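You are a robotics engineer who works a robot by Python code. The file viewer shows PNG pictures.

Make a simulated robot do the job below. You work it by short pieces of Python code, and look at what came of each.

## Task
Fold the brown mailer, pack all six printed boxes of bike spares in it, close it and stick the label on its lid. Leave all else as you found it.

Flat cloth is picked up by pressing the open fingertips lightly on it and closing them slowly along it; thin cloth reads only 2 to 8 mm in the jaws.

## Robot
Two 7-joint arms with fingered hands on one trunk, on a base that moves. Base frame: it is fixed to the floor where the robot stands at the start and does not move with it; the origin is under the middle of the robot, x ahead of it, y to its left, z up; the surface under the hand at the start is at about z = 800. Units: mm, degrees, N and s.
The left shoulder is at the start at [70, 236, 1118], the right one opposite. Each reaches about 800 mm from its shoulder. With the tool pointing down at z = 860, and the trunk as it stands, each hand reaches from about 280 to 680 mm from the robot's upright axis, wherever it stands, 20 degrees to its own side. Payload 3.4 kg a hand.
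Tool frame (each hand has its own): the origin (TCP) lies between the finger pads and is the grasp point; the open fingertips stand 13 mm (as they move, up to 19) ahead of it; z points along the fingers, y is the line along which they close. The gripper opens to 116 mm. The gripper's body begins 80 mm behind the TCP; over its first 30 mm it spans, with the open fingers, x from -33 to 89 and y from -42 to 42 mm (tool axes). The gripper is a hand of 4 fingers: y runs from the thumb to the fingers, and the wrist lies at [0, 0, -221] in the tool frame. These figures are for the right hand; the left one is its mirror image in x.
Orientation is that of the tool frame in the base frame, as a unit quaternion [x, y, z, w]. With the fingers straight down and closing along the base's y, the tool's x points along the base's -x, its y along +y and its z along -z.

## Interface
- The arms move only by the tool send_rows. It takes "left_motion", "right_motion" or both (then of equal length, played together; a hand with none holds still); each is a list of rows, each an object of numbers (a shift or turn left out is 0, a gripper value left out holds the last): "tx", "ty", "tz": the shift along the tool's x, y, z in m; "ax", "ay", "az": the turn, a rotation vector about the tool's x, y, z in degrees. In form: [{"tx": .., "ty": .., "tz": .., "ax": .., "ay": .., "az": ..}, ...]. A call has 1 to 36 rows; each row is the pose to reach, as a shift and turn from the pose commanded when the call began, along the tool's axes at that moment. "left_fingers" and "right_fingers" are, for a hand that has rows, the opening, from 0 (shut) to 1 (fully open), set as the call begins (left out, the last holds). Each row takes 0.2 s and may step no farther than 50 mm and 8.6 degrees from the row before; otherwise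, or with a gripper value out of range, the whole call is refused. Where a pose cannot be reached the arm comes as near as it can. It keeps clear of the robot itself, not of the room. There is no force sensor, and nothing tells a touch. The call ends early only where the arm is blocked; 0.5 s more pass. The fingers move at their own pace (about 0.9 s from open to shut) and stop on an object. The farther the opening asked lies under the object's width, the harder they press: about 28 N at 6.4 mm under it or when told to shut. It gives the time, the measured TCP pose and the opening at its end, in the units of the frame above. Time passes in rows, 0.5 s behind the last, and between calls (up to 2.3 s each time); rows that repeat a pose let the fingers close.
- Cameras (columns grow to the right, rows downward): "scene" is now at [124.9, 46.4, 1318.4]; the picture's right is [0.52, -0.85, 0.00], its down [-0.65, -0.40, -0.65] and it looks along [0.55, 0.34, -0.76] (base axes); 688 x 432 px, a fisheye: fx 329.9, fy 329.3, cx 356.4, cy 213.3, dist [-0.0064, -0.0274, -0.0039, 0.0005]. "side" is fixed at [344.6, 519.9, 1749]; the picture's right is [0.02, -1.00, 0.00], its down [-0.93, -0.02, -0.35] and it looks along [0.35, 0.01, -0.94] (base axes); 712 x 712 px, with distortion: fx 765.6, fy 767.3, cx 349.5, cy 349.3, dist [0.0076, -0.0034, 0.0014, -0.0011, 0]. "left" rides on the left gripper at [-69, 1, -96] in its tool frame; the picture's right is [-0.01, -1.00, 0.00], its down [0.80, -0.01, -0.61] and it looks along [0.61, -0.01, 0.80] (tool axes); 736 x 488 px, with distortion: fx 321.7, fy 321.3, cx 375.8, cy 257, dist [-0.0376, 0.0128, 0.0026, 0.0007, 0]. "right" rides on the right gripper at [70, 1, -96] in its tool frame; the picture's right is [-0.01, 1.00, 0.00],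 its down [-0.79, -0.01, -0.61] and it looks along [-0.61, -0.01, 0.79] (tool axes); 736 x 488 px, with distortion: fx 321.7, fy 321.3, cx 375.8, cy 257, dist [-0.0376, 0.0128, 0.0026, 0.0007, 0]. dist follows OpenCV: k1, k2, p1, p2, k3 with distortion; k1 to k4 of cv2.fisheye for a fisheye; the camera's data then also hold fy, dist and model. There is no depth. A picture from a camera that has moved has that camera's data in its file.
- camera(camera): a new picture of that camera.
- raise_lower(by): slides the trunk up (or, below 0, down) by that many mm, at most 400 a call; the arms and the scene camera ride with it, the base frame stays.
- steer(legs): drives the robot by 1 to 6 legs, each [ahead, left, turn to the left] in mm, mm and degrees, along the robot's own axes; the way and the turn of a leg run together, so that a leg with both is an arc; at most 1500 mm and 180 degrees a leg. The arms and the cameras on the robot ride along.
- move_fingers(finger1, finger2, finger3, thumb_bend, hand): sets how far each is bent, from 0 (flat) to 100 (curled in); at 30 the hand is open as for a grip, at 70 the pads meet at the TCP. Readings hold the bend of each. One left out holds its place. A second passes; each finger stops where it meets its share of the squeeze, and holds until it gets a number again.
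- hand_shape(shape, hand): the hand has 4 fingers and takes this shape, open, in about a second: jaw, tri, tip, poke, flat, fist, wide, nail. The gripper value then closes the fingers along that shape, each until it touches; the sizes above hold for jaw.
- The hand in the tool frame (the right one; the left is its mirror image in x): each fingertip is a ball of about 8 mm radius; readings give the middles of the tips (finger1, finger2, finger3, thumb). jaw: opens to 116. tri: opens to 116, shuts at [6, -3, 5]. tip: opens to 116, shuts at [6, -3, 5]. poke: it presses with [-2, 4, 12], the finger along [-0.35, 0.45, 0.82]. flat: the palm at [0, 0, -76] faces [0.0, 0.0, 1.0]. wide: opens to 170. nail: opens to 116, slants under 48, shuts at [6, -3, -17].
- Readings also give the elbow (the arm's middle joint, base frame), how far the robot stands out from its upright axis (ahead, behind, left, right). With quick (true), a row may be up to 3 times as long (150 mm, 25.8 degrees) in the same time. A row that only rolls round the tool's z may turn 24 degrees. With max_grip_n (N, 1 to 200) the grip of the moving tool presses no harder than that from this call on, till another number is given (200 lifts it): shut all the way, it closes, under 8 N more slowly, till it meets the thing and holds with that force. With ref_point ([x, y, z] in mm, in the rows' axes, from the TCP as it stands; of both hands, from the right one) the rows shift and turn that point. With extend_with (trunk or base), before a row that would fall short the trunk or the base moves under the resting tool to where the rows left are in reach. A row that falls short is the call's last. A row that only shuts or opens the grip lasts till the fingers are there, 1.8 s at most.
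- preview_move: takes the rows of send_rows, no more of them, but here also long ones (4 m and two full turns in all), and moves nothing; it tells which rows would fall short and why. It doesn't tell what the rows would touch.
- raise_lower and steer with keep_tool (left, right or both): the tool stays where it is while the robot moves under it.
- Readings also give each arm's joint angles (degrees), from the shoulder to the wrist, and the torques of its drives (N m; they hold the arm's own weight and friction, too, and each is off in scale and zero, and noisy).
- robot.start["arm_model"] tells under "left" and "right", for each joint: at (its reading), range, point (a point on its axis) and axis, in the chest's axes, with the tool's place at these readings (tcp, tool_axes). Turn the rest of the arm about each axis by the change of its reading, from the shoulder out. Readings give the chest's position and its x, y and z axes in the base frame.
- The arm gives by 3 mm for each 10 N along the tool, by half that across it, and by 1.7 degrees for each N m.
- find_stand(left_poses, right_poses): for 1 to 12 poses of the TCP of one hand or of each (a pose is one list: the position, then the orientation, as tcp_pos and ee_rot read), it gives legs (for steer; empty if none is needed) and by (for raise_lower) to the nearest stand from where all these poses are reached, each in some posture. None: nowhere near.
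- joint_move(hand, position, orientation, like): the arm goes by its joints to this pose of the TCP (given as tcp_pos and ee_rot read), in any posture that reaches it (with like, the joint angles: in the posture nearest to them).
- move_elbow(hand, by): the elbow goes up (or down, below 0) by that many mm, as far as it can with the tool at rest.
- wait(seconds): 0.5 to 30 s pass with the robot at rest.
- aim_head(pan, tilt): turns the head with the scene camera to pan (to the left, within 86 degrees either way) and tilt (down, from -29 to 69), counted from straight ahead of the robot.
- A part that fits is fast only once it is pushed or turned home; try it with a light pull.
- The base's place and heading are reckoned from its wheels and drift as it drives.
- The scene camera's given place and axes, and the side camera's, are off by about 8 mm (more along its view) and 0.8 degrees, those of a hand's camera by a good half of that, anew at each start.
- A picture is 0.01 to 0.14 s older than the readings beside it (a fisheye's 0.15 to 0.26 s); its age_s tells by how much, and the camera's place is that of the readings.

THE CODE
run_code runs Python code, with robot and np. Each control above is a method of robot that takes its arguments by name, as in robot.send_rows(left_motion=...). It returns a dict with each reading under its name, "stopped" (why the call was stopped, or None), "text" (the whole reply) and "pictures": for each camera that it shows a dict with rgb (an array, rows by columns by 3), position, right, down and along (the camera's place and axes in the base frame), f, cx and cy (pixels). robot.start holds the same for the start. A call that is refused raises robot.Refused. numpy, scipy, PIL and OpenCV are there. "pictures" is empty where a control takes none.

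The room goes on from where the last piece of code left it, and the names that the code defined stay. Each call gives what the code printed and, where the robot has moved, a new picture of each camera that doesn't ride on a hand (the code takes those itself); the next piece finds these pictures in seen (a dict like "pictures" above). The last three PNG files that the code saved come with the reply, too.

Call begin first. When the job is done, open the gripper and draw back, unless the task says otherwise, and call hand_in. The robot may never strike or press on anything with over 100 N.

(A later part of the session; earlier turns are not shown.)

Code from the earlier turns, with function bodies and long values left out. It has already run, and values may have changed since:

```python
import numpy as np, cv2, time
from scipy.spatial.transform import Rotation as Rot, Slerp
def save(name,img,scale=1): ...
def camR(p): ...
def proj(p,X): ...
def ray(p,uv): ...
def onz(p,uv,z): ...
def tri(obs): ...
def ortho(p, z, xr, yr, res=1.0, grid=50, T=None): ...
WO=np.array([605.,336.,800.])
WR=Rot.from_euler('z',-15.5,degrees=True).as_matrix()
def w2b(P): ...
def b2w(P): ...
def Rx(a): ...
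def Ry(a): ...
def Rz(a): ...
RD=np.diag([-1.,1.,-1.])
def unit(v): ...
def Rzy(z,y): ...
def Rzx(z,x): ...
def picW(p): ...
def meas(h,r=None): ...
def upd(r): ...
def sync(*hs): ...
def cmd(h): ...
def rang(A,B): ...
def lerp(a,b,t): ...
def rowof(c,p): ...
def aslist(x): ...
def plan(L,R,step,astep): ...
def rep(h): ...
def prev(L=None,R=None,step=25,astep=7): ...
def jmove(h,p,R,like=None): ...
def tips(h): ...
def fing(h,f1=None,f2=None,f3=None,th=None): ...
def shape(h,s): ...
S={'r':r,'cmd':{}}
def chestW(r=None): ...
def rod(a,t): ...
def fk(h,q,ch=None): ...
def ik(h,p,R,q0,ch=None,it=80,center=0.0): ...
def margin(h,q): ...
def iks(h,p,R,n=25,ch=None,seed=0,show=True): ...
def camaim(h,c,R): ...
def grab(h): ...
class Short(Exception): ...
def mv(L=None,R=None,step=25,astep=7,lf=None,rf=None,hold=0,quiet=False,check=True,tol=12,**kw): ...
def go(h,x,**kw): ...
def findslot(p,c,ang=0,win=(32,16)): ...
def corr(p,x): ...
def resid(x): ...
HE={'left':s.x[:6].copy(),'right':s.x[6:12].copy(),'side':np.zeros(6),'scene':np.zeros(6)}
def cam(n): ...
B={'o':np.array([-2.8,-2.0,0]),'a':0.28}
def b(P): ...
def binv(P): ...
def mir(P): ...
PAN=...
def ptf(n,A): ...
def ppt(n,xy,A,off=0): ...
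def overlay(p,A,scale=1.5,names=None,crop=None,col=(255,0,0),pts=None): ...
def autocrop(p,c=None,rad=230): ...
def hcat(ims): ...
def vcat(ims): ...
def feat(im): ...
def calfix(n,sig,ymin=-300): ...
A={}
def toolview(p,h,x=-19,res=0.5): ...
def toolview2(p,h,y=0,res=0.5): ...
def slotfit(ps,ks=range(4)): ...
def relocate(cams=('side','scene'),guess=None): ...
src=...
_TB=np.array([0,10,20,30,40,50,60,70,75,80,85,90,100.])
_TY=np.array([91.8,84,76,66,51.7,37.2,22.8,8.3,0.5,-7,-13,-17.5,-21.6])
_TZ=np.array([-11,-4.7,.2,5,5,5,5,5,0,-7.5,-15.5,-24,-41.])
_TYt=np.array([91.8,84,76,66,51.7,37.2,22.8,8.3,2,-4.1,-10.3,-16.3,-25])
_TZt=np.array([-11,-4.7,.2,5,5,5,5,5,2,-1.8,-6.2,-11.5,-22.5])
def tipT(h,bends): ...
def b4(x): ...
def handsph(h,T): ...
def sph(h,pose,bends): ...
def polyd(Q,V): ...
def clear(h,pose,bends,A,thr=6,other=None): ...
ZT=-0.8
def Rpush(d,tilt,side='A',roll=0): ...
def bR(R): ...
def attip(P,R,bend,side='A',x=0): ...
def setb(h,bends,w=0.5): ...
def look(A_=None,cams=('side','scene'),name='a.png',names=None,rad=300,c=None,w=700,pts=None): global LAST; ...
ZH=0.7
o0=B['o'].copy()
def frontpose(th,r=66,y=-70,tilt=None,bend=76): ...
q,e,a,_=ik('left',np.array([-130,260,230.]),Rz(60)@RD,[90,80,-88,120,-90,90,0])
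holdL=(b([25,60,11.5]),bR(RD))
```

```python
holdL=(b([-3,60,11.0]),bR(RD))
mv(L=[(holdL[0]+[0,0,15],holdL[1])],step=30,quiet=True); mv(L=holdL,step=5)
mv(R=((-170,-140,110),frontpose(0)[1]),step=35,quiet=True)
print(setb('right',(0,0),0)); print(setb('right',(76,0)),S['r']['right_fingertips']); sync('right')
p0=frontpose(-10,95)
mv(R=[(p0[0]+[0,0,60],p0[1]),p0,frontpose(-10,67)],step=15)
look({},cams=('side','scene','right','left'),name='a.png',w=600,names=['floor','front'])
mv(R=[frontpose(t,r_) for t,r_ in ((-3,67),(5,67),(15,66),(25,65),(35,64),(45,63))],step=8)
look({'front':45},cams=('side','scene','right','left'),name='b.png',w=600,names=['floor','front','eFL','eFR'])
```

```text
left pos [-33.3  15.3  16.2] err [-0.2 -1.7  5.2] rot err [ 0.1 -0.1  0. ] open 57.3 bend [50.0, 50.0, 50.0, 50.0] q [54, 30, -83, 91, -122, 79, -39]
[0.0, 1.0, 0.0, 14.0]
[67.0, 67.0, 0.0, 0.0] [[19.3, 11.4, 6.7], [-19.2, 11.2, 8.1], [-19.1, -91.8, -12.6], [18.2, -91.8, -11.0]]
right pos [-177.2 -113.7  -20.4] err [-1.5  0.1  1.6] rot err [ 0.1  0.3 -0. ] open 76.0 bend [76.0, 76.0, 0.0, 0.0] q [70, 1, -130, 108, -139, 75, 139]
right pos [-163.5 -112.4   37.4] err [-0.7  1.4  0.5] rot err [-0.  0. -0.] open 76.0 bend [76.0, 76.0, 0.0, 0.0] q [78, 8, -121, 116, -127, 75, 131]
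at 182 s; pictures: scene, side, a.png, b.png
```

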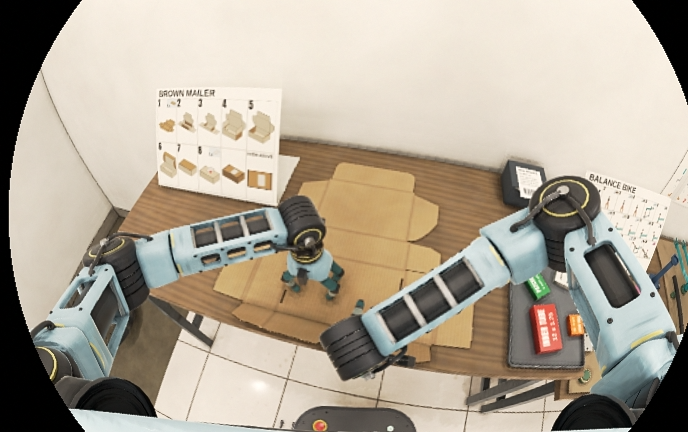

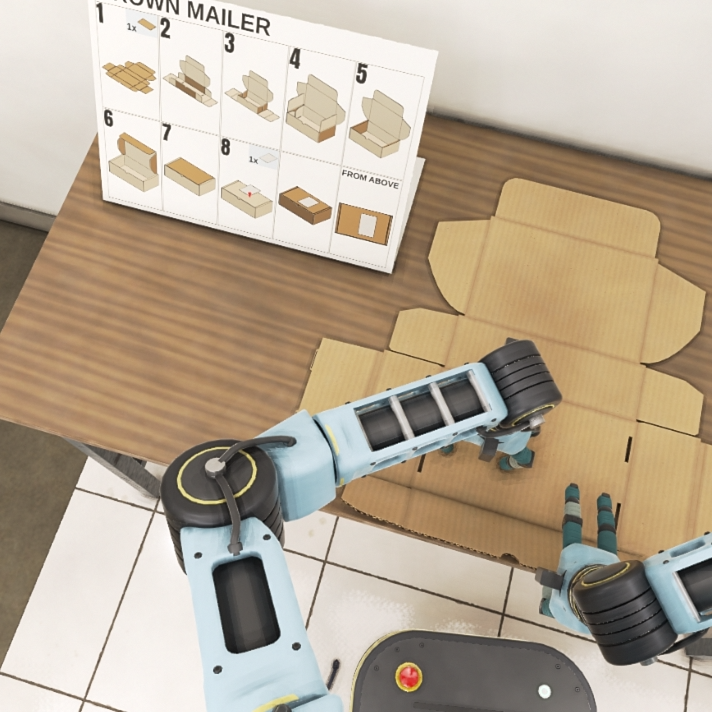

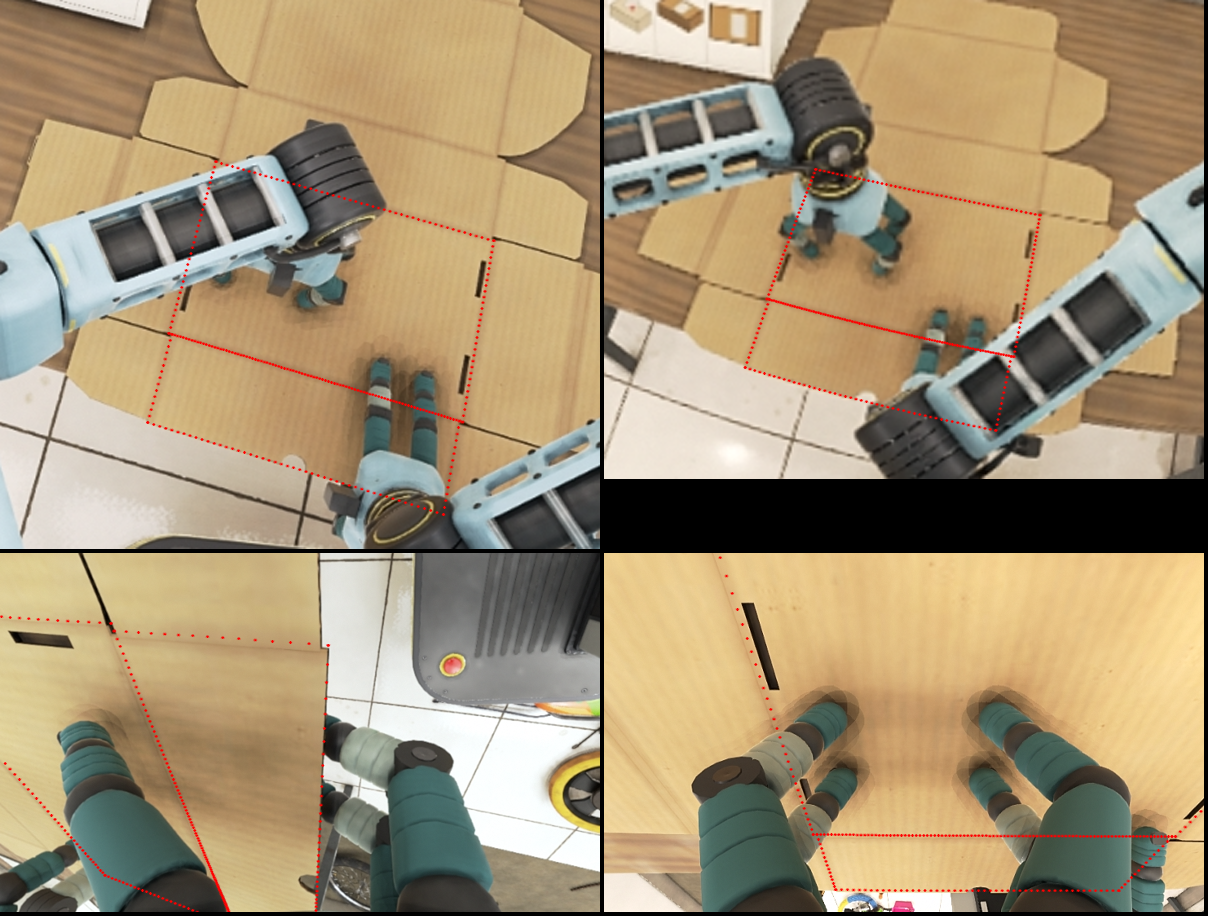

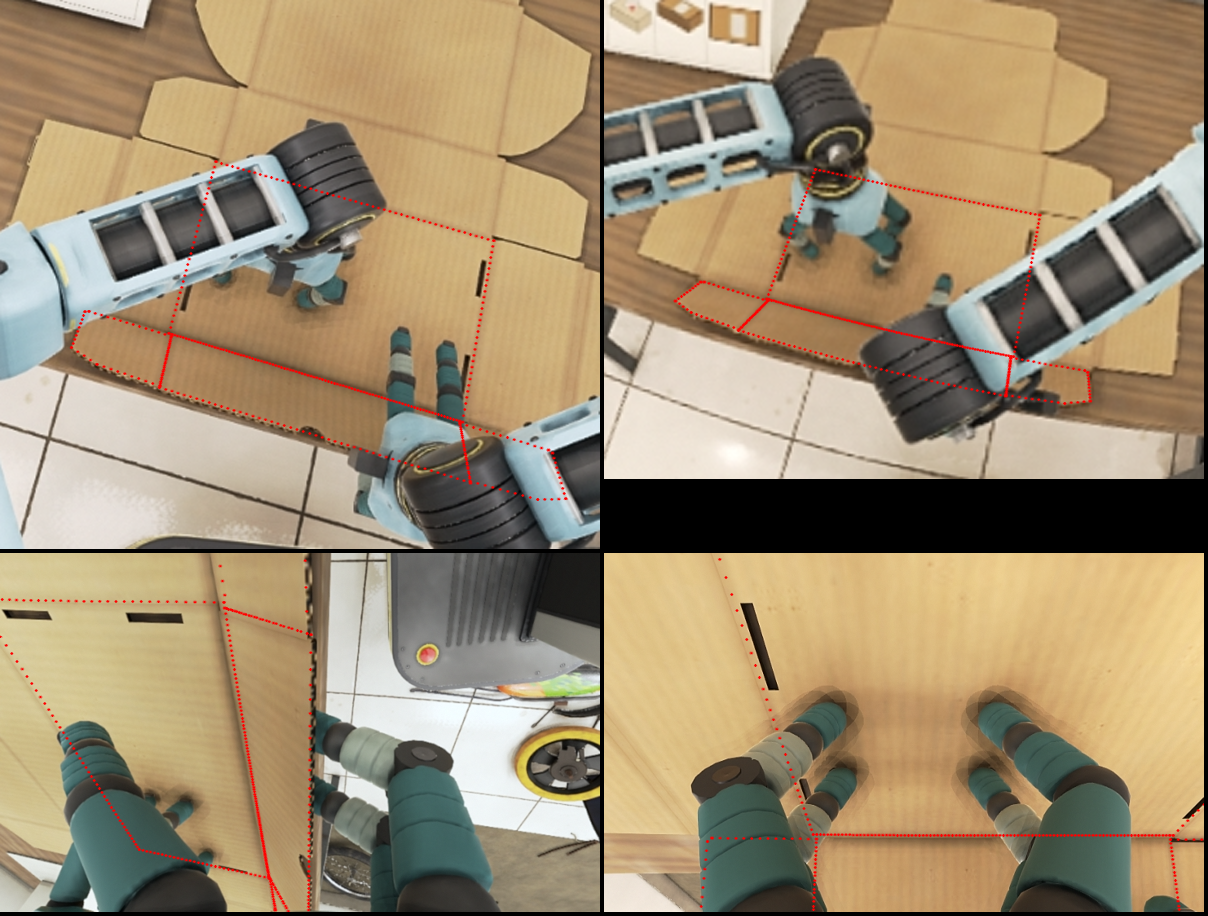

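```python
src='''
def _prep(p):
    if '_g' not in p: p['_g']=cv2.GaussianBlur(np.log(p['rgb'].astype(np.float32)+15),(0,0),0.8)
    return p['_g']
def desc(n):
    o=[n]
    for k in PAN:
        if PAN[k][0]==n: o+=desc(k)
    return o
def escore(ps,A,names):
    tot=0;cnt=0
    for n in names:
        V2=np.array(PAN[n][2],float); V=ppt(n,V2,A); P=[];D=[]
        for i in range(len(V)):
            a,c=V[i],V[(i+1)%len(V)]; L=np.linalg.norm(c-a); k=max(1,int(L/4)); t=(np.arange(k)+.5)/k
            P.append(a+(c-a)*t[:,None]); D.append(np.tile((c-a)/L,(k,1)))
        P=np.vstack(P); D=np.vstack(D)
        for p in ps:
            g=_prep(p); u=proj(p,P); d=proj(p,P+D)-u; nn=np.linalg.norm(d,axis=1)[:,None]+1e-9; nv=d[:,::-1]*[1,-1]/nn; tv=d/nn
            ok=(u[:,0]>3)&(u[:,1]>3)&(u[:,0]<g.shape[1]-4)&(u[:,1]<g.shape[0]-4)
            if not ok.any(): continue
            sm=lambda q: cv2.remap(g,q[ok,0].astype(np.float32)[None],q[ok,1].astype(np.float32)[None],cv2.INTER_LINEAR)[0]
            a,c=sm(u+1.8*nv),sm(u-1.8*nv); m=sm(u)
            gn=np.maximum(np.abs(a-c).mean(1),np.abs(a+c-2*m).mean(1)); gt=np.abs(sm(u+1.8*tv)-sm(u-1.8*tv)).mean(1)
            card=lambda x:((x[:,0]-x[:,2])>0.2)&((x[:,0]-x[:,1])>0.0)&((x[:,0]-x[:,1])<0.33)
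            tot+=(np.clip(gn-gt,0,0.2)*(card(a)|card(c))*np.minimum(nn[ok,0],1.5)).sum()
    return tot
def fita(ps,A,n,lo,hi,names=None,st=1.0,show=True):
    names=names or [n]; ts=np.arange(lo,hi+.1,st); sc=np.array([escore(ps,{**A,n:t},names) for t in ts])
    pk=[i for i in range(len(ts)) if sc[i]==sc[max(0,i-3):i+4].max()]; pk.sort(key=lambda i:-sc[i])
    if show: print(n,[(float(ts[i]),round(float(sc[i]-np.median(sc)),1)) for i in pk[:3]])
    A[n]=float(ts[pk[0]]); return A[n]
def shots(cams=('side','scene','right','left')): return [cam(c) for c in cams]
def show(ps,A_=None,name='a.png',names=None,rad=260,c=None,w=600,pts=None):
    ims=[]
    for p in ps:
        cr=autocrop(p,c,rad) if p['rgb'].shape[1]!=736 else (0,0,736,440)
        ims.append(overlay(p,A if A_ is None else A_,w/(cr[2]-cr[0]),crop=cr,names=names,pts=pts))
    save(name,hcat(ims) if len(ims)<3 else vcat([hcat(ims[:2]),hcat(ims[2:])]))
'''
open('lib7.py','w').write(src); exec(src)
A={}
ps=shots(); fita(ps,A,'front',0,130,['front','eFL','eFR'])
mv(R=frontpose(10,68),step=8); ps=shots(); fita(ps,A,'front',0,130,['front','eFL','eFR'])
mv(R=[frontpose(t,r_) for t,r_ in ((25,65),(45,63),(60,62),(75,61),(90,60))],step=8); ps=shots(); fita(ps,A,'front',0,130,['front','eFL','eFR'])
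mv(R=[frontpose(t,r_) for t,r_ in ((75,61),(60,62),(45,63),(30,65))],step=8); ps=shots(); fita(ps,A,'front',0,130,['front','eFL','eFR'])
robot.wait(seconds=5); ps=shots(); fita(ps,A,'front',0,130,['front','eFL','eFR'])
show(ps,names=['floor','front','eFL','eFR'])
```

```text
front [(45.0, 23.3), (40.0, 21.0), (29.0, 16.0)]
right pos [-180.4 -111.7    1.2] err [-0.4  2.2 -0.2] rot err [ 0.1  0.1 -0.2] open 76.0 bend [76.0, 76.0, 0.0, 0.0] q [72, 3, -127, 112, -136, 77, 138]
front [(21.0, 36.2), (28.0, 15.2), (77.0, 8.7)]
right pos [-124.4 -113.1   59.2] err [-3.2  0.5  0.1] rot err [-0.2  0.1  0. ] open 76.0 bend [76.0, 76.0, 0.0, 0.0] q [82, 15, -117, 112, -115, 69, 116]
front [(86.0, 15.5), (78.0, 13.0), (36.0, 12.3)]
right pos [-173.4 -113.7   22.7] err [-0.9  0.1 -0.6] rot err [-0.  -0.  -0.1] open 76.0 bend [76.0, 76.0, 0.0, 0.0] q [76, 6, -124, 115, -131, 76, 135]
front [(31.0, 21.6), (53.0, 20.9), (79.0, 9.3)]
front [(31.0, 23.1), (53.0, 20.4), (36.0, 19.6)]
at 195 s; pictures: scene, side, a.png
```

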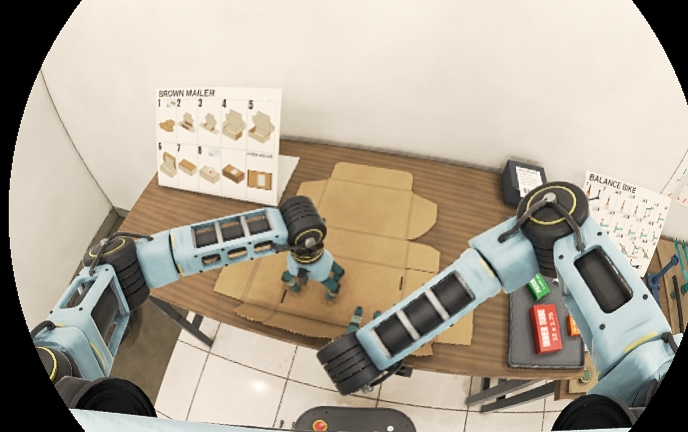

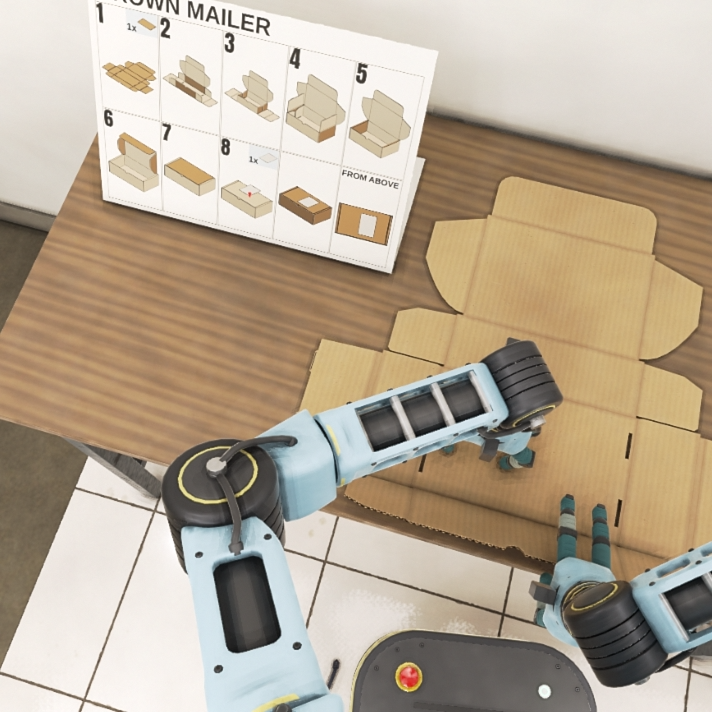

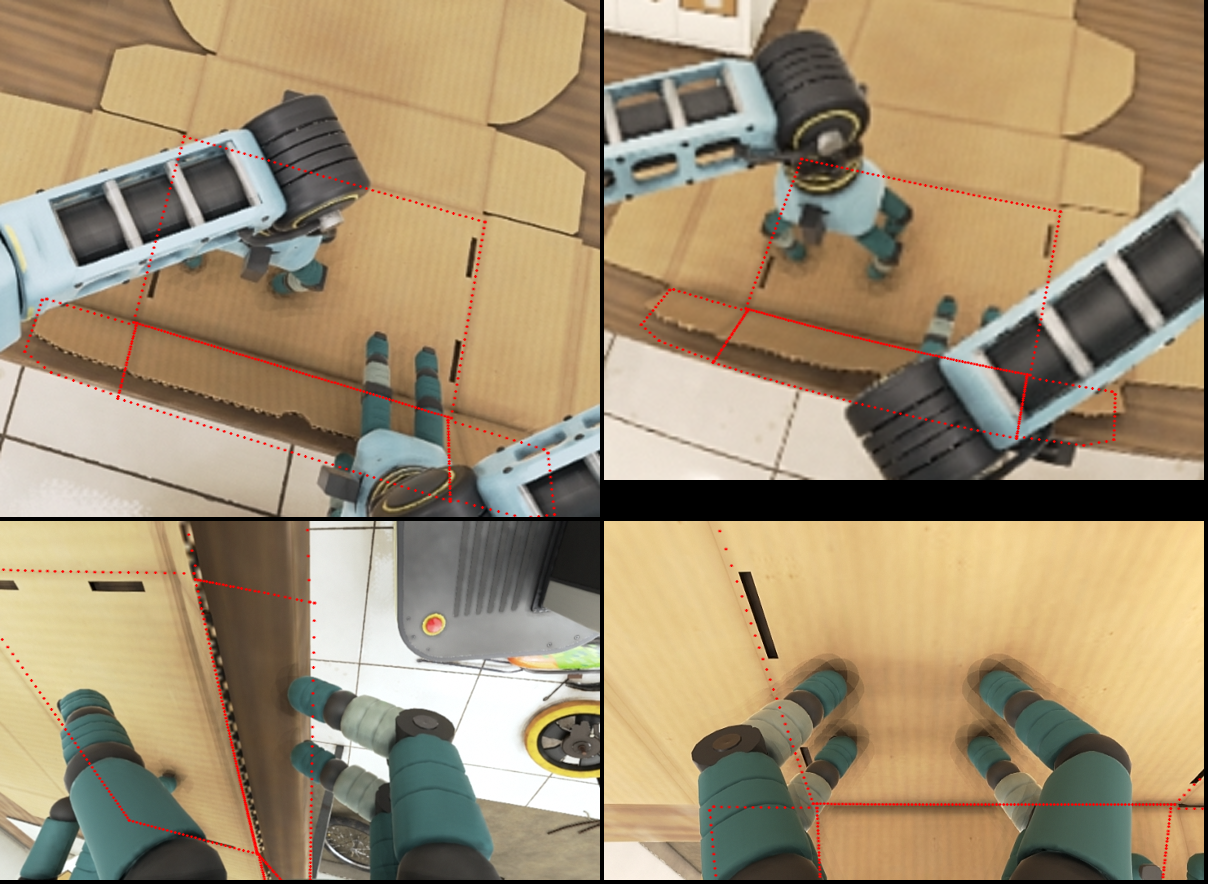

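```python
mv(L=(cmd('left')[0]+[0,0,25],None),step=15,quiet=True)
relocate(('side','scene','right','left')); sync('left')
holdL=(b([32,50,10.5]),bR(RD))
mv(L=(holdL[0]+[0,0,20],holdL[1]),lf=0.85,hold=2,quiet=True); mv(L=holdL,step=6)
for th in (100,130): print(clear('right',frontpose(th,60,-62),(76,0),{'front':th},other=(holdL,None)),clear('left',holdL,None,{'front':th}))
mv(R=[frontpose(t,r_,-62) for t,r_ in ((45,63),(60,62),(75,61),(90,60),(105,60),(118,60),(130,60))],step=8,hold=3); ps=shots(); fita(ps,A,'front',100,150,['front','eFL','eFR'])
show(ps,names=['floor','front','eFL','eFR'],name='b.png',w=500)
mv(R=[frontpose(t,r_,-62) for t,r_ in ((115,60),(100,60),(85,61),(70,62),(60,62))],step=8); robot.wait(seconds=1); ps=shots(); f=slotfit(ps)
if f: B['o'],B['a']=f
fita(ps,A,'front',60,130,['front','eFL','eFR'])
show(ps,names=['floor','front','eFL','eFR'],w=500)
```

```text
slots 2 o [-26.53 -43.15] a 1.03 rms 0.11
slots 3 o [-27.04 -43.15] a 1.05 rms 0.45
left pos [ 4.5  7.5 14.1] err [0.4 0.  3.6] rot err [-0.   0.1  0.1] open 98.3 bend [36.0, 36.0, 36.0, 36.0] q [56, 23, -83, 80, -120, 78, -42]
['front:t0 0'] ['floor:t1 -6', 'table:t1 -3']
['front:t0 0', 'HAND t2-p3 21'] ['floor:t1 -6', 'table:t1 -3']
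right pos [ -79.8 -105.2   51.1] err [-2.7  0.8 -0.2] rot err [-0.2 -0.   0.2] open 75.5 bend [76.0, 76.0, 0.0, 0.0] q [81, 16, -114, 101, -105, 66, 100]
front [(125.0, 14.1), (129.0, 14.1), (147.0, 3.4)]
right pos [-147.  -107.1   48.6] err [0.3 0.3 0.6] rot err [-0.  -0.1  0. ] open 76.4 bend [76.0, 76.0, 0.0, 0.0] q [81, 10, -120, 115, -122, 72, 126]
slots 2 o [-24.97 -44.5 ] a 2.79 rms 0.13
front [(85.0, 15.4), (69.0, 14.5), (75.0, 13.8)]
at 206 s; pictures: scene, side, b.png, a.png
```

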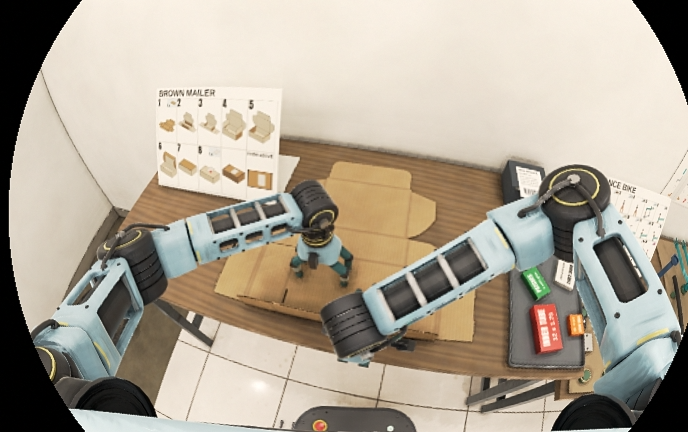

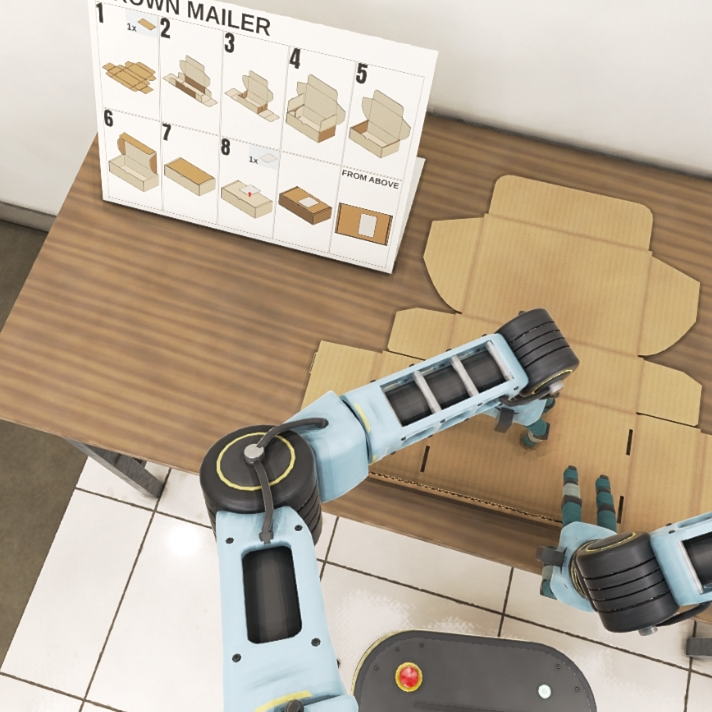

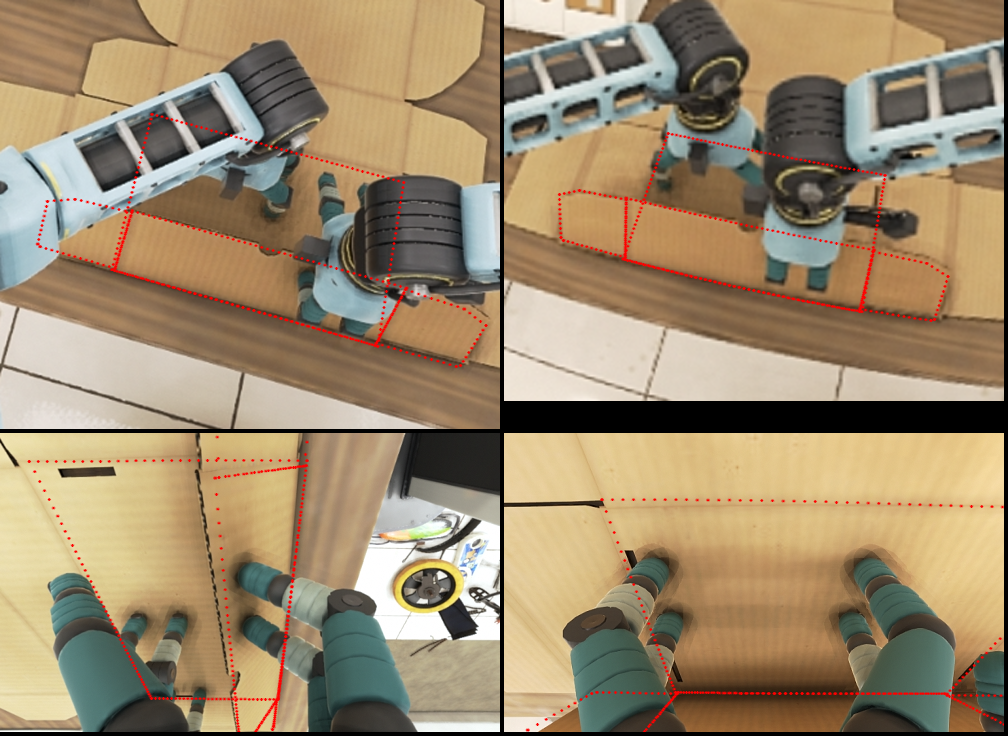

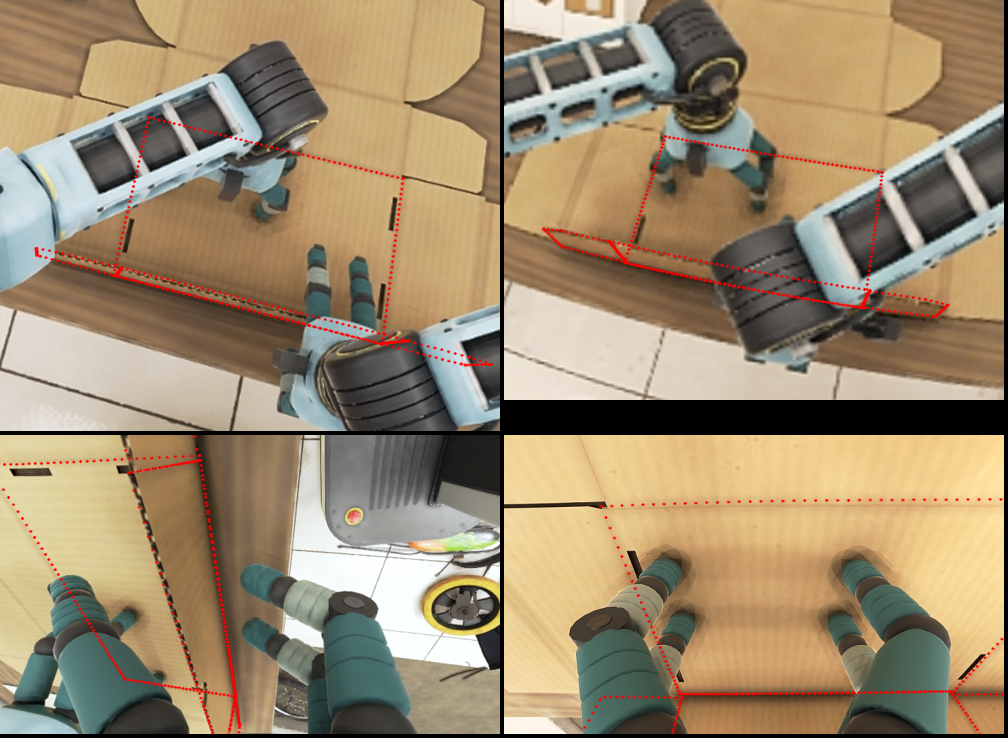

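```python
def torq(h,n=1):
    return np.array(S['r'][h+'_joint torques'])
def wrench(h,dt):
    p,R,pts,axs=fk(h,S['r'][h+'_joint angles']); J=np.cross(axs,(p-pts)/1000)
    w=np.array([1,1,1,1.5,4,4,1.]); return np.linalg.lstsq(J*w[:,None],dt*w,rcond=None)[0]
pe=frontpose(136,60,-62)
mv(R=[frontpose(t,r_,-62) for t,r_ in ((75,61),(90,60),(105,60),(118,60),(128,60))]+[pe],step=8,hold=3); t1=torq('right'); ps=shots()
f=slotfit(ps); 
if f: B['o'],B['a']=f
fita(ps,A,'front',110,150,['front','eFL','eFR'])
mv(R=[frontpose(t,r_,-62) for t,r_ in ((120,60),(100,60),(85,61),(70,62))],step=8)
mv(R=(pe[0]+[0,0,60],pe[1]),step=12,hold=2) if False else None
mv(R=(cmd('right')[0]+[-10,0,70],None),step=15,quiet=True)
mv(R=(pe[0]+[0,0,70],pe[1]),step=12,hold=3); t0=torq('right'); print(t1,t0,'force on wall',wrench('right',t1-t0))
mv(L=(cmd('left')[0]+[0,0,110],None),R=((-90,-230,170),Rz(90)@RD),step=25)
ps=relocate(('side','scene','right','left'))
fita(ps,A,'front',60,130,['front','eFL','eFR'])
show(ps,names=['floor','front','eFL','eFR'],w=500)
```

```text
right pos [ -68.4 -107.2   49.3] err [-0.6  1.5  1.6] rot err [ 0.3 -0.1  0.1] open 79.0 bend [74.0, 74.0, 0.0, 0.0] q [82, 16, -115, 100, -104, 64, 97]
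slots found 0 []
front [(138.0, 17.3), (131.0, 10.2), (149.0, 2.4)]
right pos [-135.4 -110.5   54.3] err [-1.2  1.4  0.2] rot err [ 0.2 -0.2 -0.1] open 76.3 bend [76.0, 76.0, 0.0, 0.0] q [83, 12, -120, 114, -119, 69, 121]
right pos [ -68.  -108.   117.2] err [-0.2  0.7 -0.5] rot err [ 0.  -0.2  0.1] open 76.3 bend [76.0, 76.0, 0.0, 0.0] q [88, 20, -110, 107, -98, 71, 97]
[ 9.44 -0.21  4.78 -1.91 -0.46  0.15 -0.14] [10.28 -0.69  6.46 -0.94 -0.13  0.15 -0.08] force on wall [ 1.82  0.23 -5.49]
left pos [  4.8   7.3 120.4] err [ 0.8 -0.2 -0.1] rot err [-0.1  0.2  0.2] open 97.9 bend [36.0, 36.0, 36.0, 37.0] q [64, 28, -77, 93, -113, 91, -38]
right pos [ -90.7 -226.9  169.7] err [-0.7  3.1 -0.3] rot err [ 0.2  0.  -0. ] open 76.3 bend [76.0, 76.0, 0.0, 0.0] q [99, 48, -112, 133, -96, 74, 96]
slots 10 o [-22.92 -44.03] a 3.67 rms 0.84
slots 10 o [-22.94 -44.03] a 3.67 rms 0.84
front [(92.0, 28.0), (77.0, 18.7), (68.0, 5.9)]
at 219 s; pictures: scene, side, a.png
```

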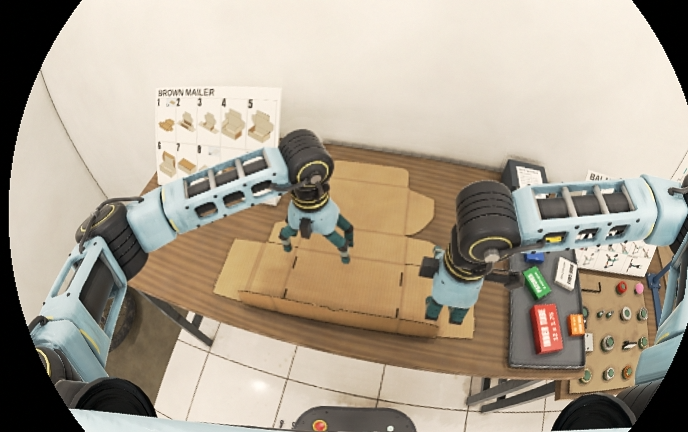

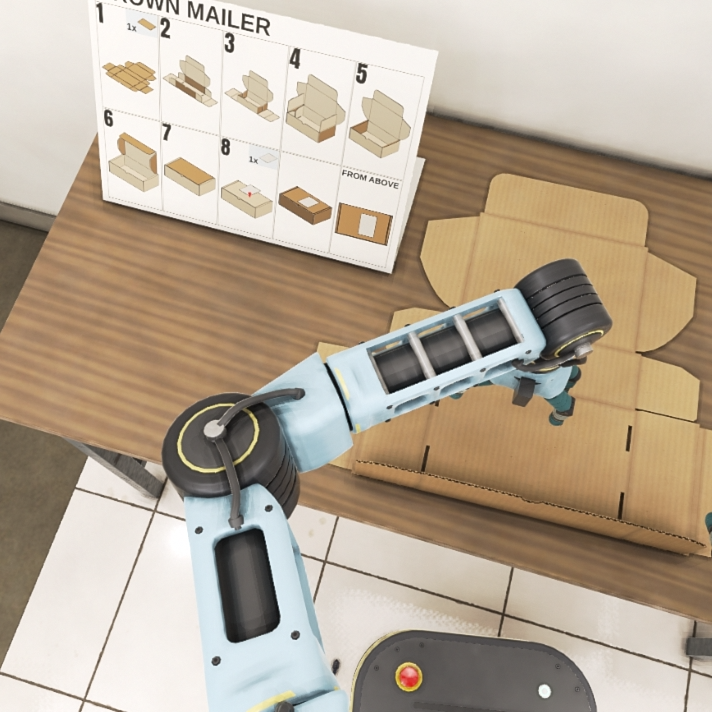

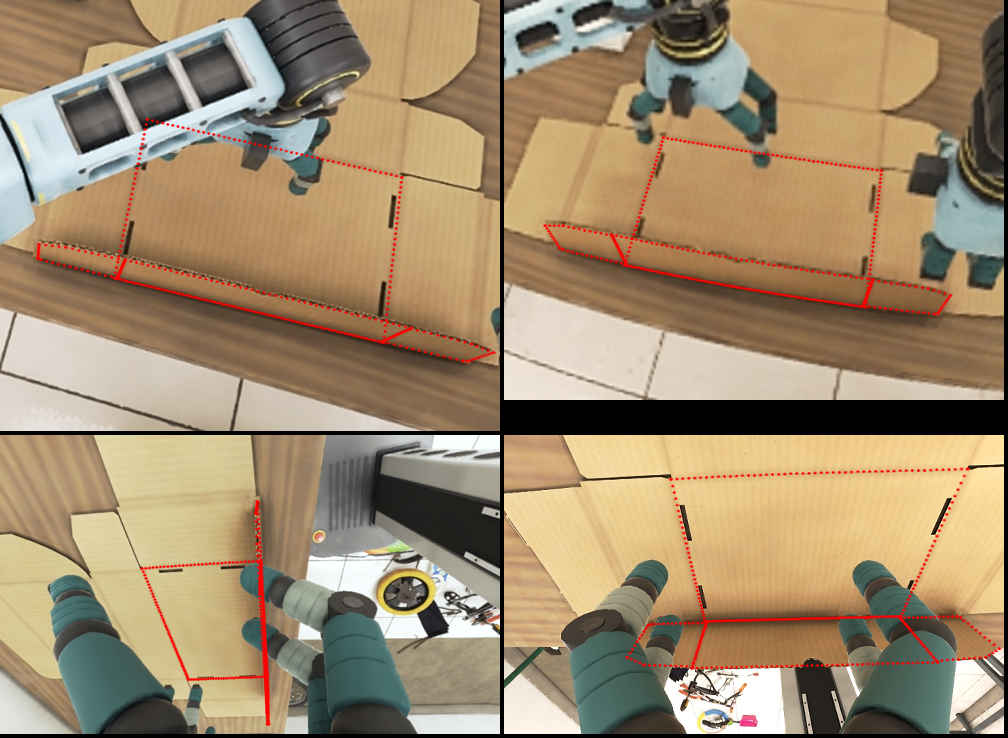

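```python
mv(L=((-120,220,200),RD),R=((-120,-330,200),Rz(90)@RD),step=35,rf=1)
upd(robot.steer(legs=[[98,-20,0]])); upd(robot.raise_lower(by=-40)); upd(robot.aim_head(pan=-3,tilt=58)); sync()
print(S['r']['robot x, y, heading'],chestW()[0],meas('left')[0],meas('right')[0])
TV=[]
for c,R in [((-20,-470,300),Rz(90)@Ry(12)@RD),((90,-500,300),Rz(0)@Ry(8)@RD),((150,-420,290),Rz(-15)@Ry(-8)@RD)]:
    try:
        mv(R=camaim('right',c,R),step=35,astep=8,hold=2); TV.append(cam('right'))
    except Short as e: print(e)
save('a.png',vcat([hcat([p['rgb'] for p in TV[:2]]),hcat([p['rgb'] for p in TV[2:]]+[ortho(TV[0],0,(-200,300),(-720,-380),1.0)])]))
```

```text
Traceback (most recent call last):
  File "code28", line 2, in <module>
    mv(L=((-120,220,200),RD),R=((-120,-330,200),Rz(90)@RD),step=35,rf=1)
    ~~^^^^^^^^^^^^^^^^^^^^^^^^^^^^^^^^^^^^^^^^^^^^^^^^^^^^^^^^^^^^^^^^^^
Short: of 8 rows: right hand would fall short: row 6, 7, 8 (row 6: joint 4 at its end (1 is at the shoulder); short by 8.0 mm and 0.0 degrees; the last pose is in reach with the trunk moved by 100.0 mm; with extend_with the robot looks for a place from which the rows are in reach)
left fingertips at the last pose, as now bent (base frame): [[582.0, 632.0, 995.0], [545.0, 642.0, 996.0], [514.0, 531.0, 995.0], [550.0, 521.0, 995.0]]
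right fingertips at the last pose, as now bent (base frame): [[397.0, 33.0, 1002.0], [407.0, 70.0, 1002.0], [495.0, 45.0, 1012.0], [484.0, 10.0, 1012.0]]
at 219 s; pictures: scene, side
```

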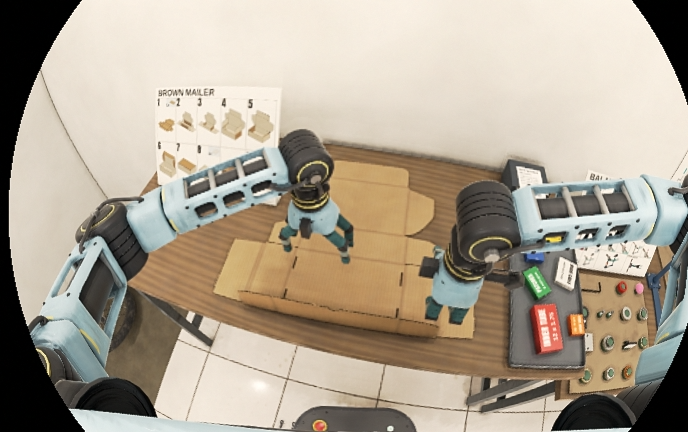

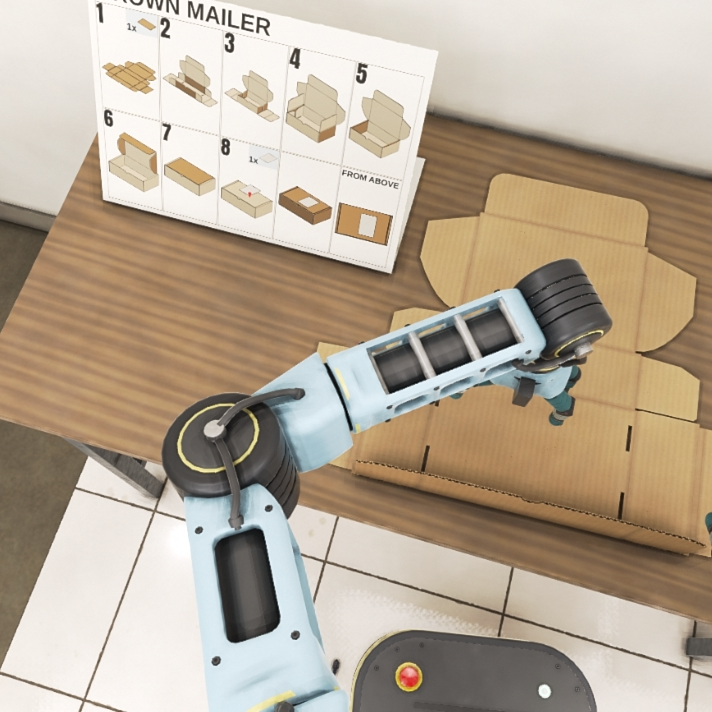

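```python
mv(L=((-100,180,200),RD),R=((-50,-330,200),Rz(90)@RD),step=35,rf=1)
upd(robot.steer(legs=[[98,-20,0]])); upd(robot.raise_lower(by=-40)); upd(robot.aim_head(pan=-3,tilt=58)); sync()
print(S['r']['robot x, y, heading'],chestW()[0],meas('left')[0],meas('right')[0])
TV=[]
for c,R in [((60,-560,290),Rz(90)@Ry(20)@RD),((10,-500,290),Rz(0)@Ry(5)@RD),((160,-440,290),Rz(-10)@Ry(-3)@RD)]:
    try:
        mv(R=camaim('right',c,R),step=35,astep=8,hold=2); TV.append(cam('right'))
    except Short as e: print(e)
save('a.png',vcat([hcat([p['rgb'] for p in TV[:2]]),hcat([p['rgb'] for p in TV[2:]]+[ortho(TV[0],0,(-200,300),(-720,-380),1.0)])]))
```

```text
left pos [-100.6  181.   199.3] err [-0.6  1.  -0.7] rot err [-0.1  0.1  0.2] open 97.9 bend [36.0, 36.0, 36.0, 37.0] q [62, 70, -68, 122, -100, 91, -51]
right pos [ -51.7 -328.9  199.9] err [-1.7  1.1 -0.1] rot err [ 0.2  0.  -0. ] open 116.0 bend [30.0, 30.0, 29.0, 30.0] q [101, 72, -111, 134, -95, 80, 73]
[236.9, 270.7, -4.3] [-336.14 -162.33  422.1 ] [ -0.5  181.05 160.  ] [  48.78 -326.33  161.4 ]
right pos [  60.5 -527.7  174.9] err [-0.5 -0.7 -0.9] rot err [ 0.1 -0.   0.2] open 116.0 bend [30.0, 30.0, 29.0, 30.0] q [101, 96, -109, 131, -110, 99, 45]
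right pos [  71.2 -501.9  187.6] err [-0.1 -0.9 -0.7] rot err [-0.   0.2  0.1] open 116.0 bend [30.0, 30.0, 29.0, 30.0] q [99, 98, -101, 121, -89, 93, 125]
right pos [ 231.9 -455.3  197.6] err [-1.7 -1.3 -0.2] rot err [-0.  -0.2  0.2] open 116.0 bend [30.0, 30.0, 29.0, 30.0] q [95, 68, -98, 90, -90, 84, 133]
at 232 s; pictures: scene, side, a.png
```

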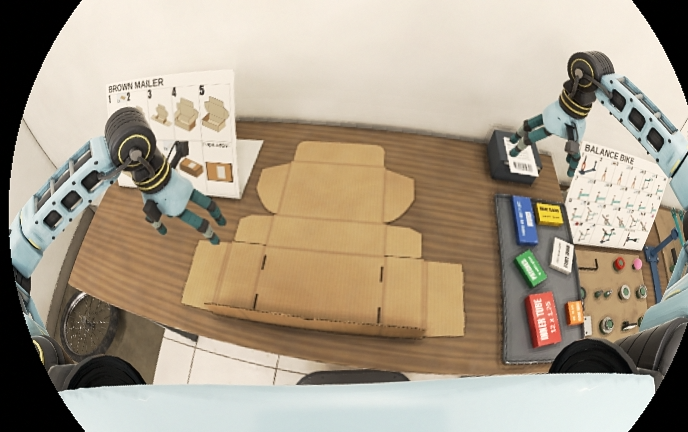

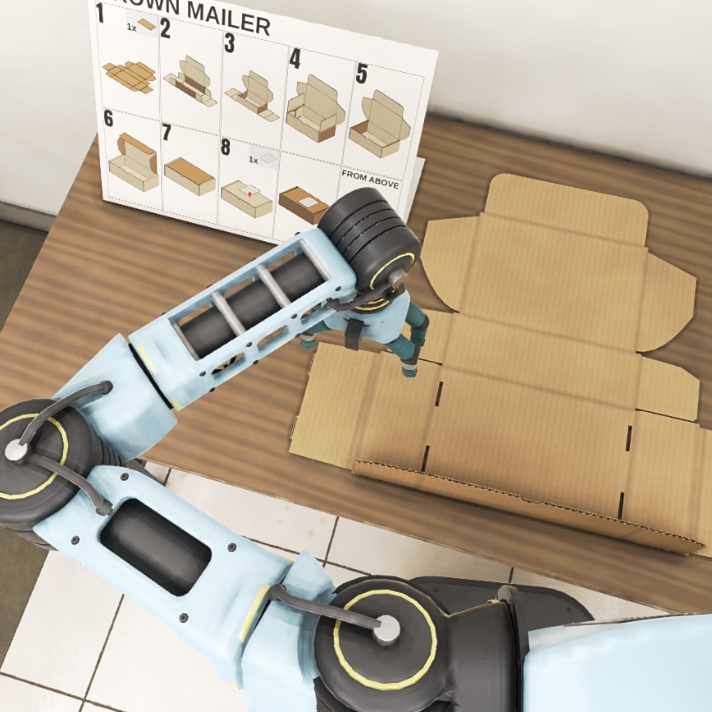

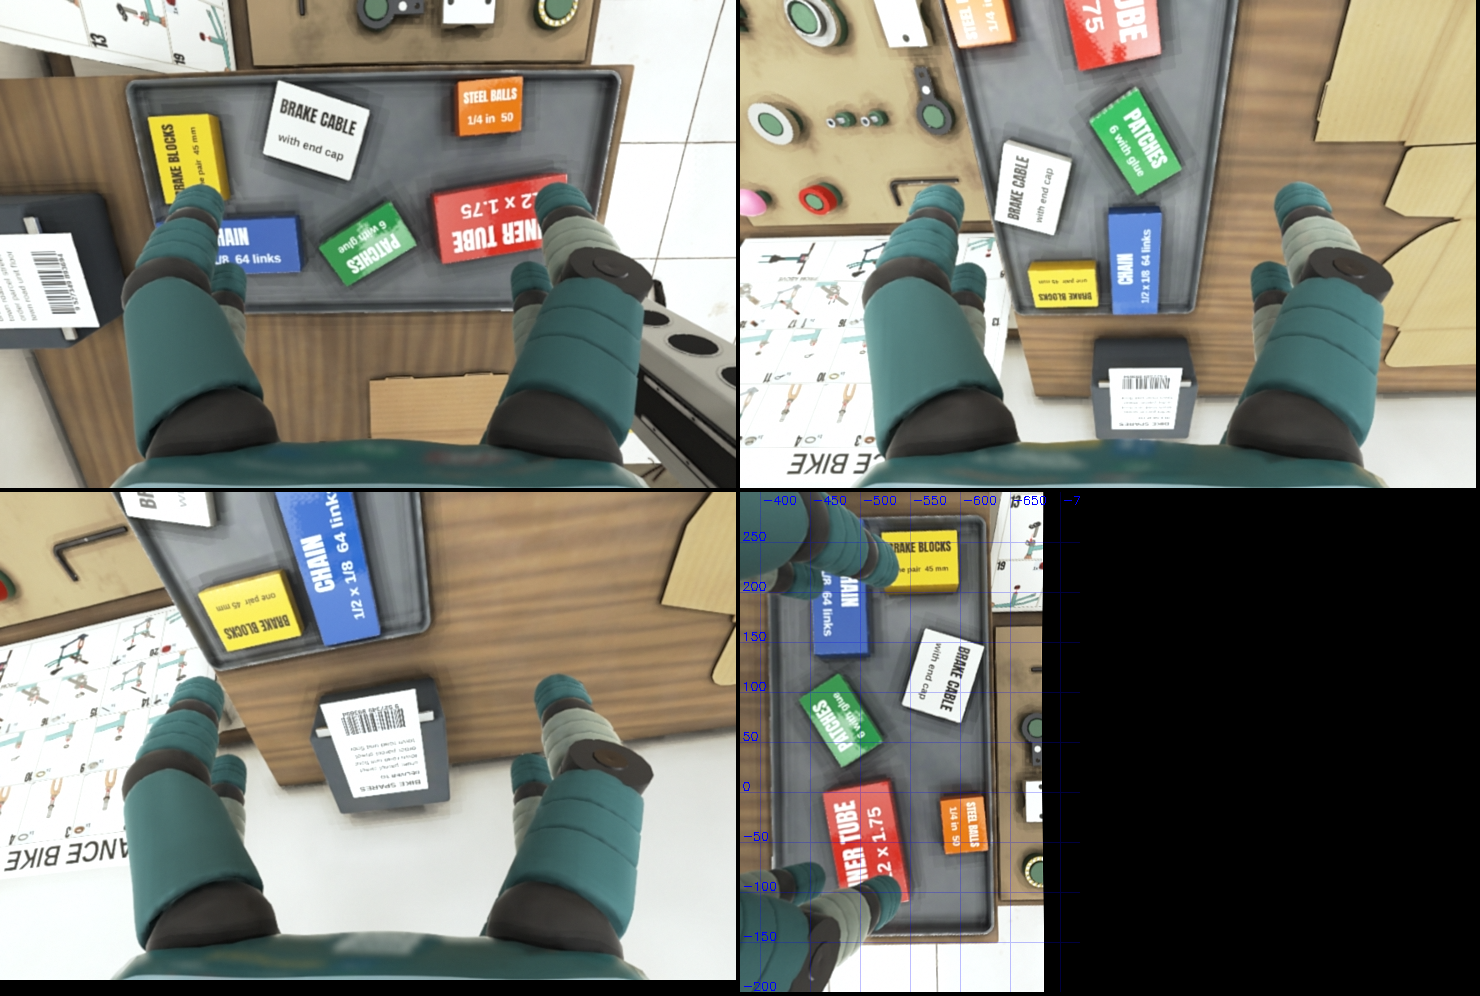

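```python
src='''
WO0=np.array([605.,336.,800.]); WR0=Rot.from_euler('z',-15.5,degrees=True).as_matrix()
def cam(n):
    p=robot.camera(camera=n)['pictures'][n]; q=dict(p); O,R=(WO0,WR0) if n=='side' else (WO,WR)
    q['position']=(np.asarray(p['position'])-O)@R
    for k in ('right','down','along'): q[k]=np.asarray(p[k])@R
    return corr(q,HE[n])
def reanchor(f_odo,f_true):
    global WO,WR
    D=Rz(f_odo[1]-f_true[1]); t=f_odo[0]-D@f_true[0]
    WO=WO+WR@t; WR=WR@D; print('shift',t,'turn %.2f'%(f_odo[1]-f_true[1])); sync()
def pframe(n,A):
    R,t=ptf(n,A); return bR(R)
def ikpath(h,poses,q=None,ch=None):
    q=np.array(S['r'][h+'_joint angles'] if q is None else q,float); prevp=None
    for ps in poses:
        for t in ((1,) if prevp is None else (.33,.67,1)):
            pp=ps if prevp is None else lerp(prevp,ps,t)
            q,e,a,pts=ik(h,np.asarray(pp[0],float),pp[1],q,ch,it=30,center=0.1)
        prevp=ps; print('   q',np.round(q).astype(int).tolist(),'m',round(margin(h,q)),'err %.1f %.1f'%(e,a),'elbow',np.round(pts[3]),'wrist',np.round(pts[5]))
'''
open('lib8.py','w').write(src); exec(src)
mv(R=((110,-250,170),Rz(180)@RD),step=35,hold=2)
f_o=slotfit([cam('right'),cam('left')]); f_s=slotfit([cam('scene')]); f_t=slotfit([cam('side')])
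```

```text
Traceback (most recent call last):
  File "code30", line 24, in <module>
    mv(R=((110,-250,170),Rz(180)@RD),step=35,hold=2)
    ~~^^^^^^^^^^^^^^^^^^^^^^^^^^^^^^^^^^^^^^^^^^^^^^
Short: of 27 rows: right hand would fall short: row 7, 8, 9, 10, 11, 12, 13, 14, 15, 16, 17, 18, 19, 20, 21, 22, 23, 24, 25, 26, 27 (row 7: joint 6, 7 at its end (1 is at the shoulder); short by 13.0 mm and 8.0 degrees; another posture of the arm reaches the last pose; with extend_with the robot looks for a place from which the rows are in reach)
right fingertips at the last pose, as now bent (base frame): [[644.0, -4.0, 964.0], [608.0, 6.0, 964.0], [643.0, 134.0, 965.0], [679.0, 124.0, 964.0]]
at 232 s; pictures: scene, side
```

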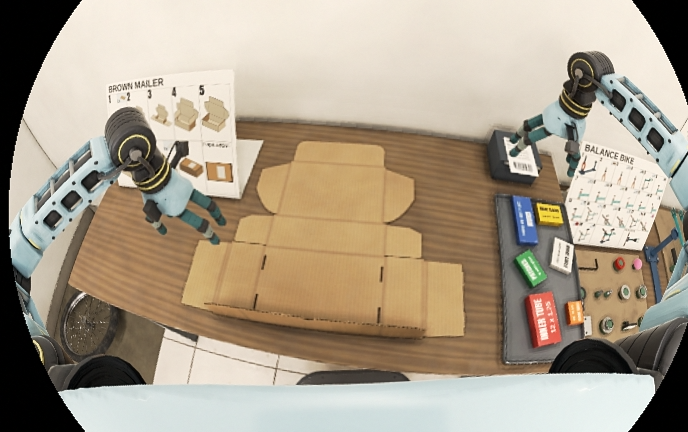

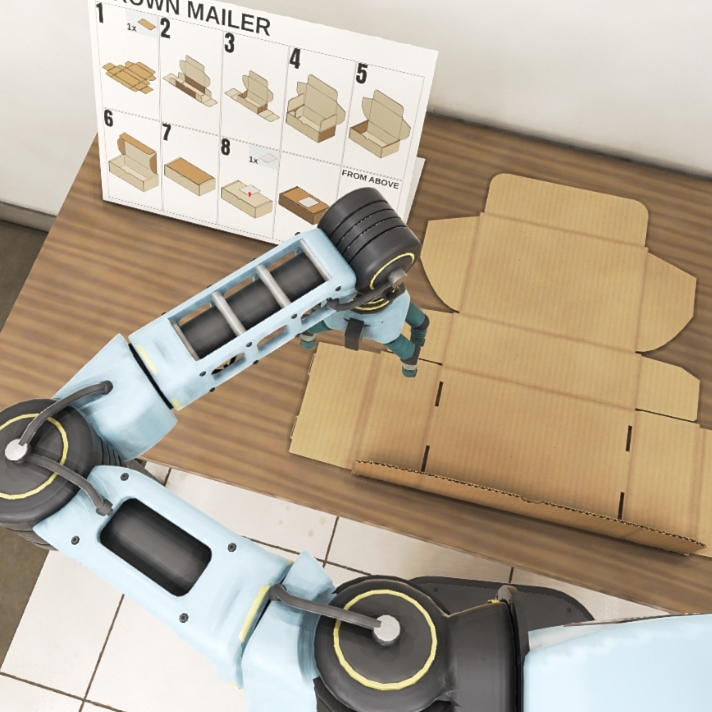

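```python
mv(R=[((150,-330,180),Rz(85)@RD),((110,-170,170),Rz(180)@RD)],step=35,hold=2)
f_o=slotfit([cam('right'),cam('left')]); f_s=slotfit([cam('scene')]); f_t=slotfit([cam('side')])
def lidgrip(th,la,x=205,y=-118):
    A_={'back':th,'lid':la}; R=pframe('lid',A_)
    return (ppt('lid',(x,y),A_)[0],Rzy(R[:,1],-R[:,2])),A_
def hookpose(P,tilt,th,bend=76):
    return attip(P,bR(Ry(-th)@Rpush((0,1),tilt)),bend)
holdL=attip(b([-44,-25,9.5-4.5]),bR(Ry(-12)@Rz(180)@RD),30,'A',x=-19); holdL=(holdL[0]+bR(np.eye(3))@[0,-66,0],holdL[1])
print(holdL[0],sph('left',holdL,30)[0][sph('left',holdL,30)[2]=='t0'],sph('left',holdL,30)[0][sph('left',holdL,30)[2]=='t2'])
path=[hookpose(b([257,-196,10]),20,0),hookpose(b([250,-170,60]),50,10),hookpose(b([235,-165,100]),85,25)]
for th,la in ((35,5),(60,0),(90,0),(110,-15),(125,-30),(135,-40)):
    ps,A_=lidgrip(th,la); A_['front']=92; path.append(ps); print(th,la,clear('right',ps,69,A_,other=(holdL,30)),clear('left',holdL,30,A_,thr=12))
ikpath('right',path)
ikpath('left',[((0,100,150),Rz(90)@RD),holdL])
```

```text
Traceback (most recent call last):
  File "code31", line 2, in <module>
    mv(R=[((150,-330,180),Rz(85)@RD),((110,-170,170),Rz(180)@RD)],step=35,hold=2)
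    ~~^^^^^^^^^^^^^^^^^^^^^^^^^^^^^^^^^^^^^^^^^^^^^^^^^^^^^^^^^^^^^^^^^^^^^^^^^^^
Short: of 30 rows: right hand would fall short: row 27, 28, 29, 30 (row 27: joint 6, 7 at its end (1 is at the shoulder); short by 6.0 mm and 175.0 degrees; another posture of the arm reaches the last pose; with extend_with the robot looks for a place from which the rows are in reach)
right fingertips at the last pose, as now bent (base frame): [[666.0, 73.0, 964.0], [629.0, 83.0, 964.0], [665.0, 212.0, 965.0], [700.0, 201.0, 964.0]]
at 232 s; pictures: scene, side
```

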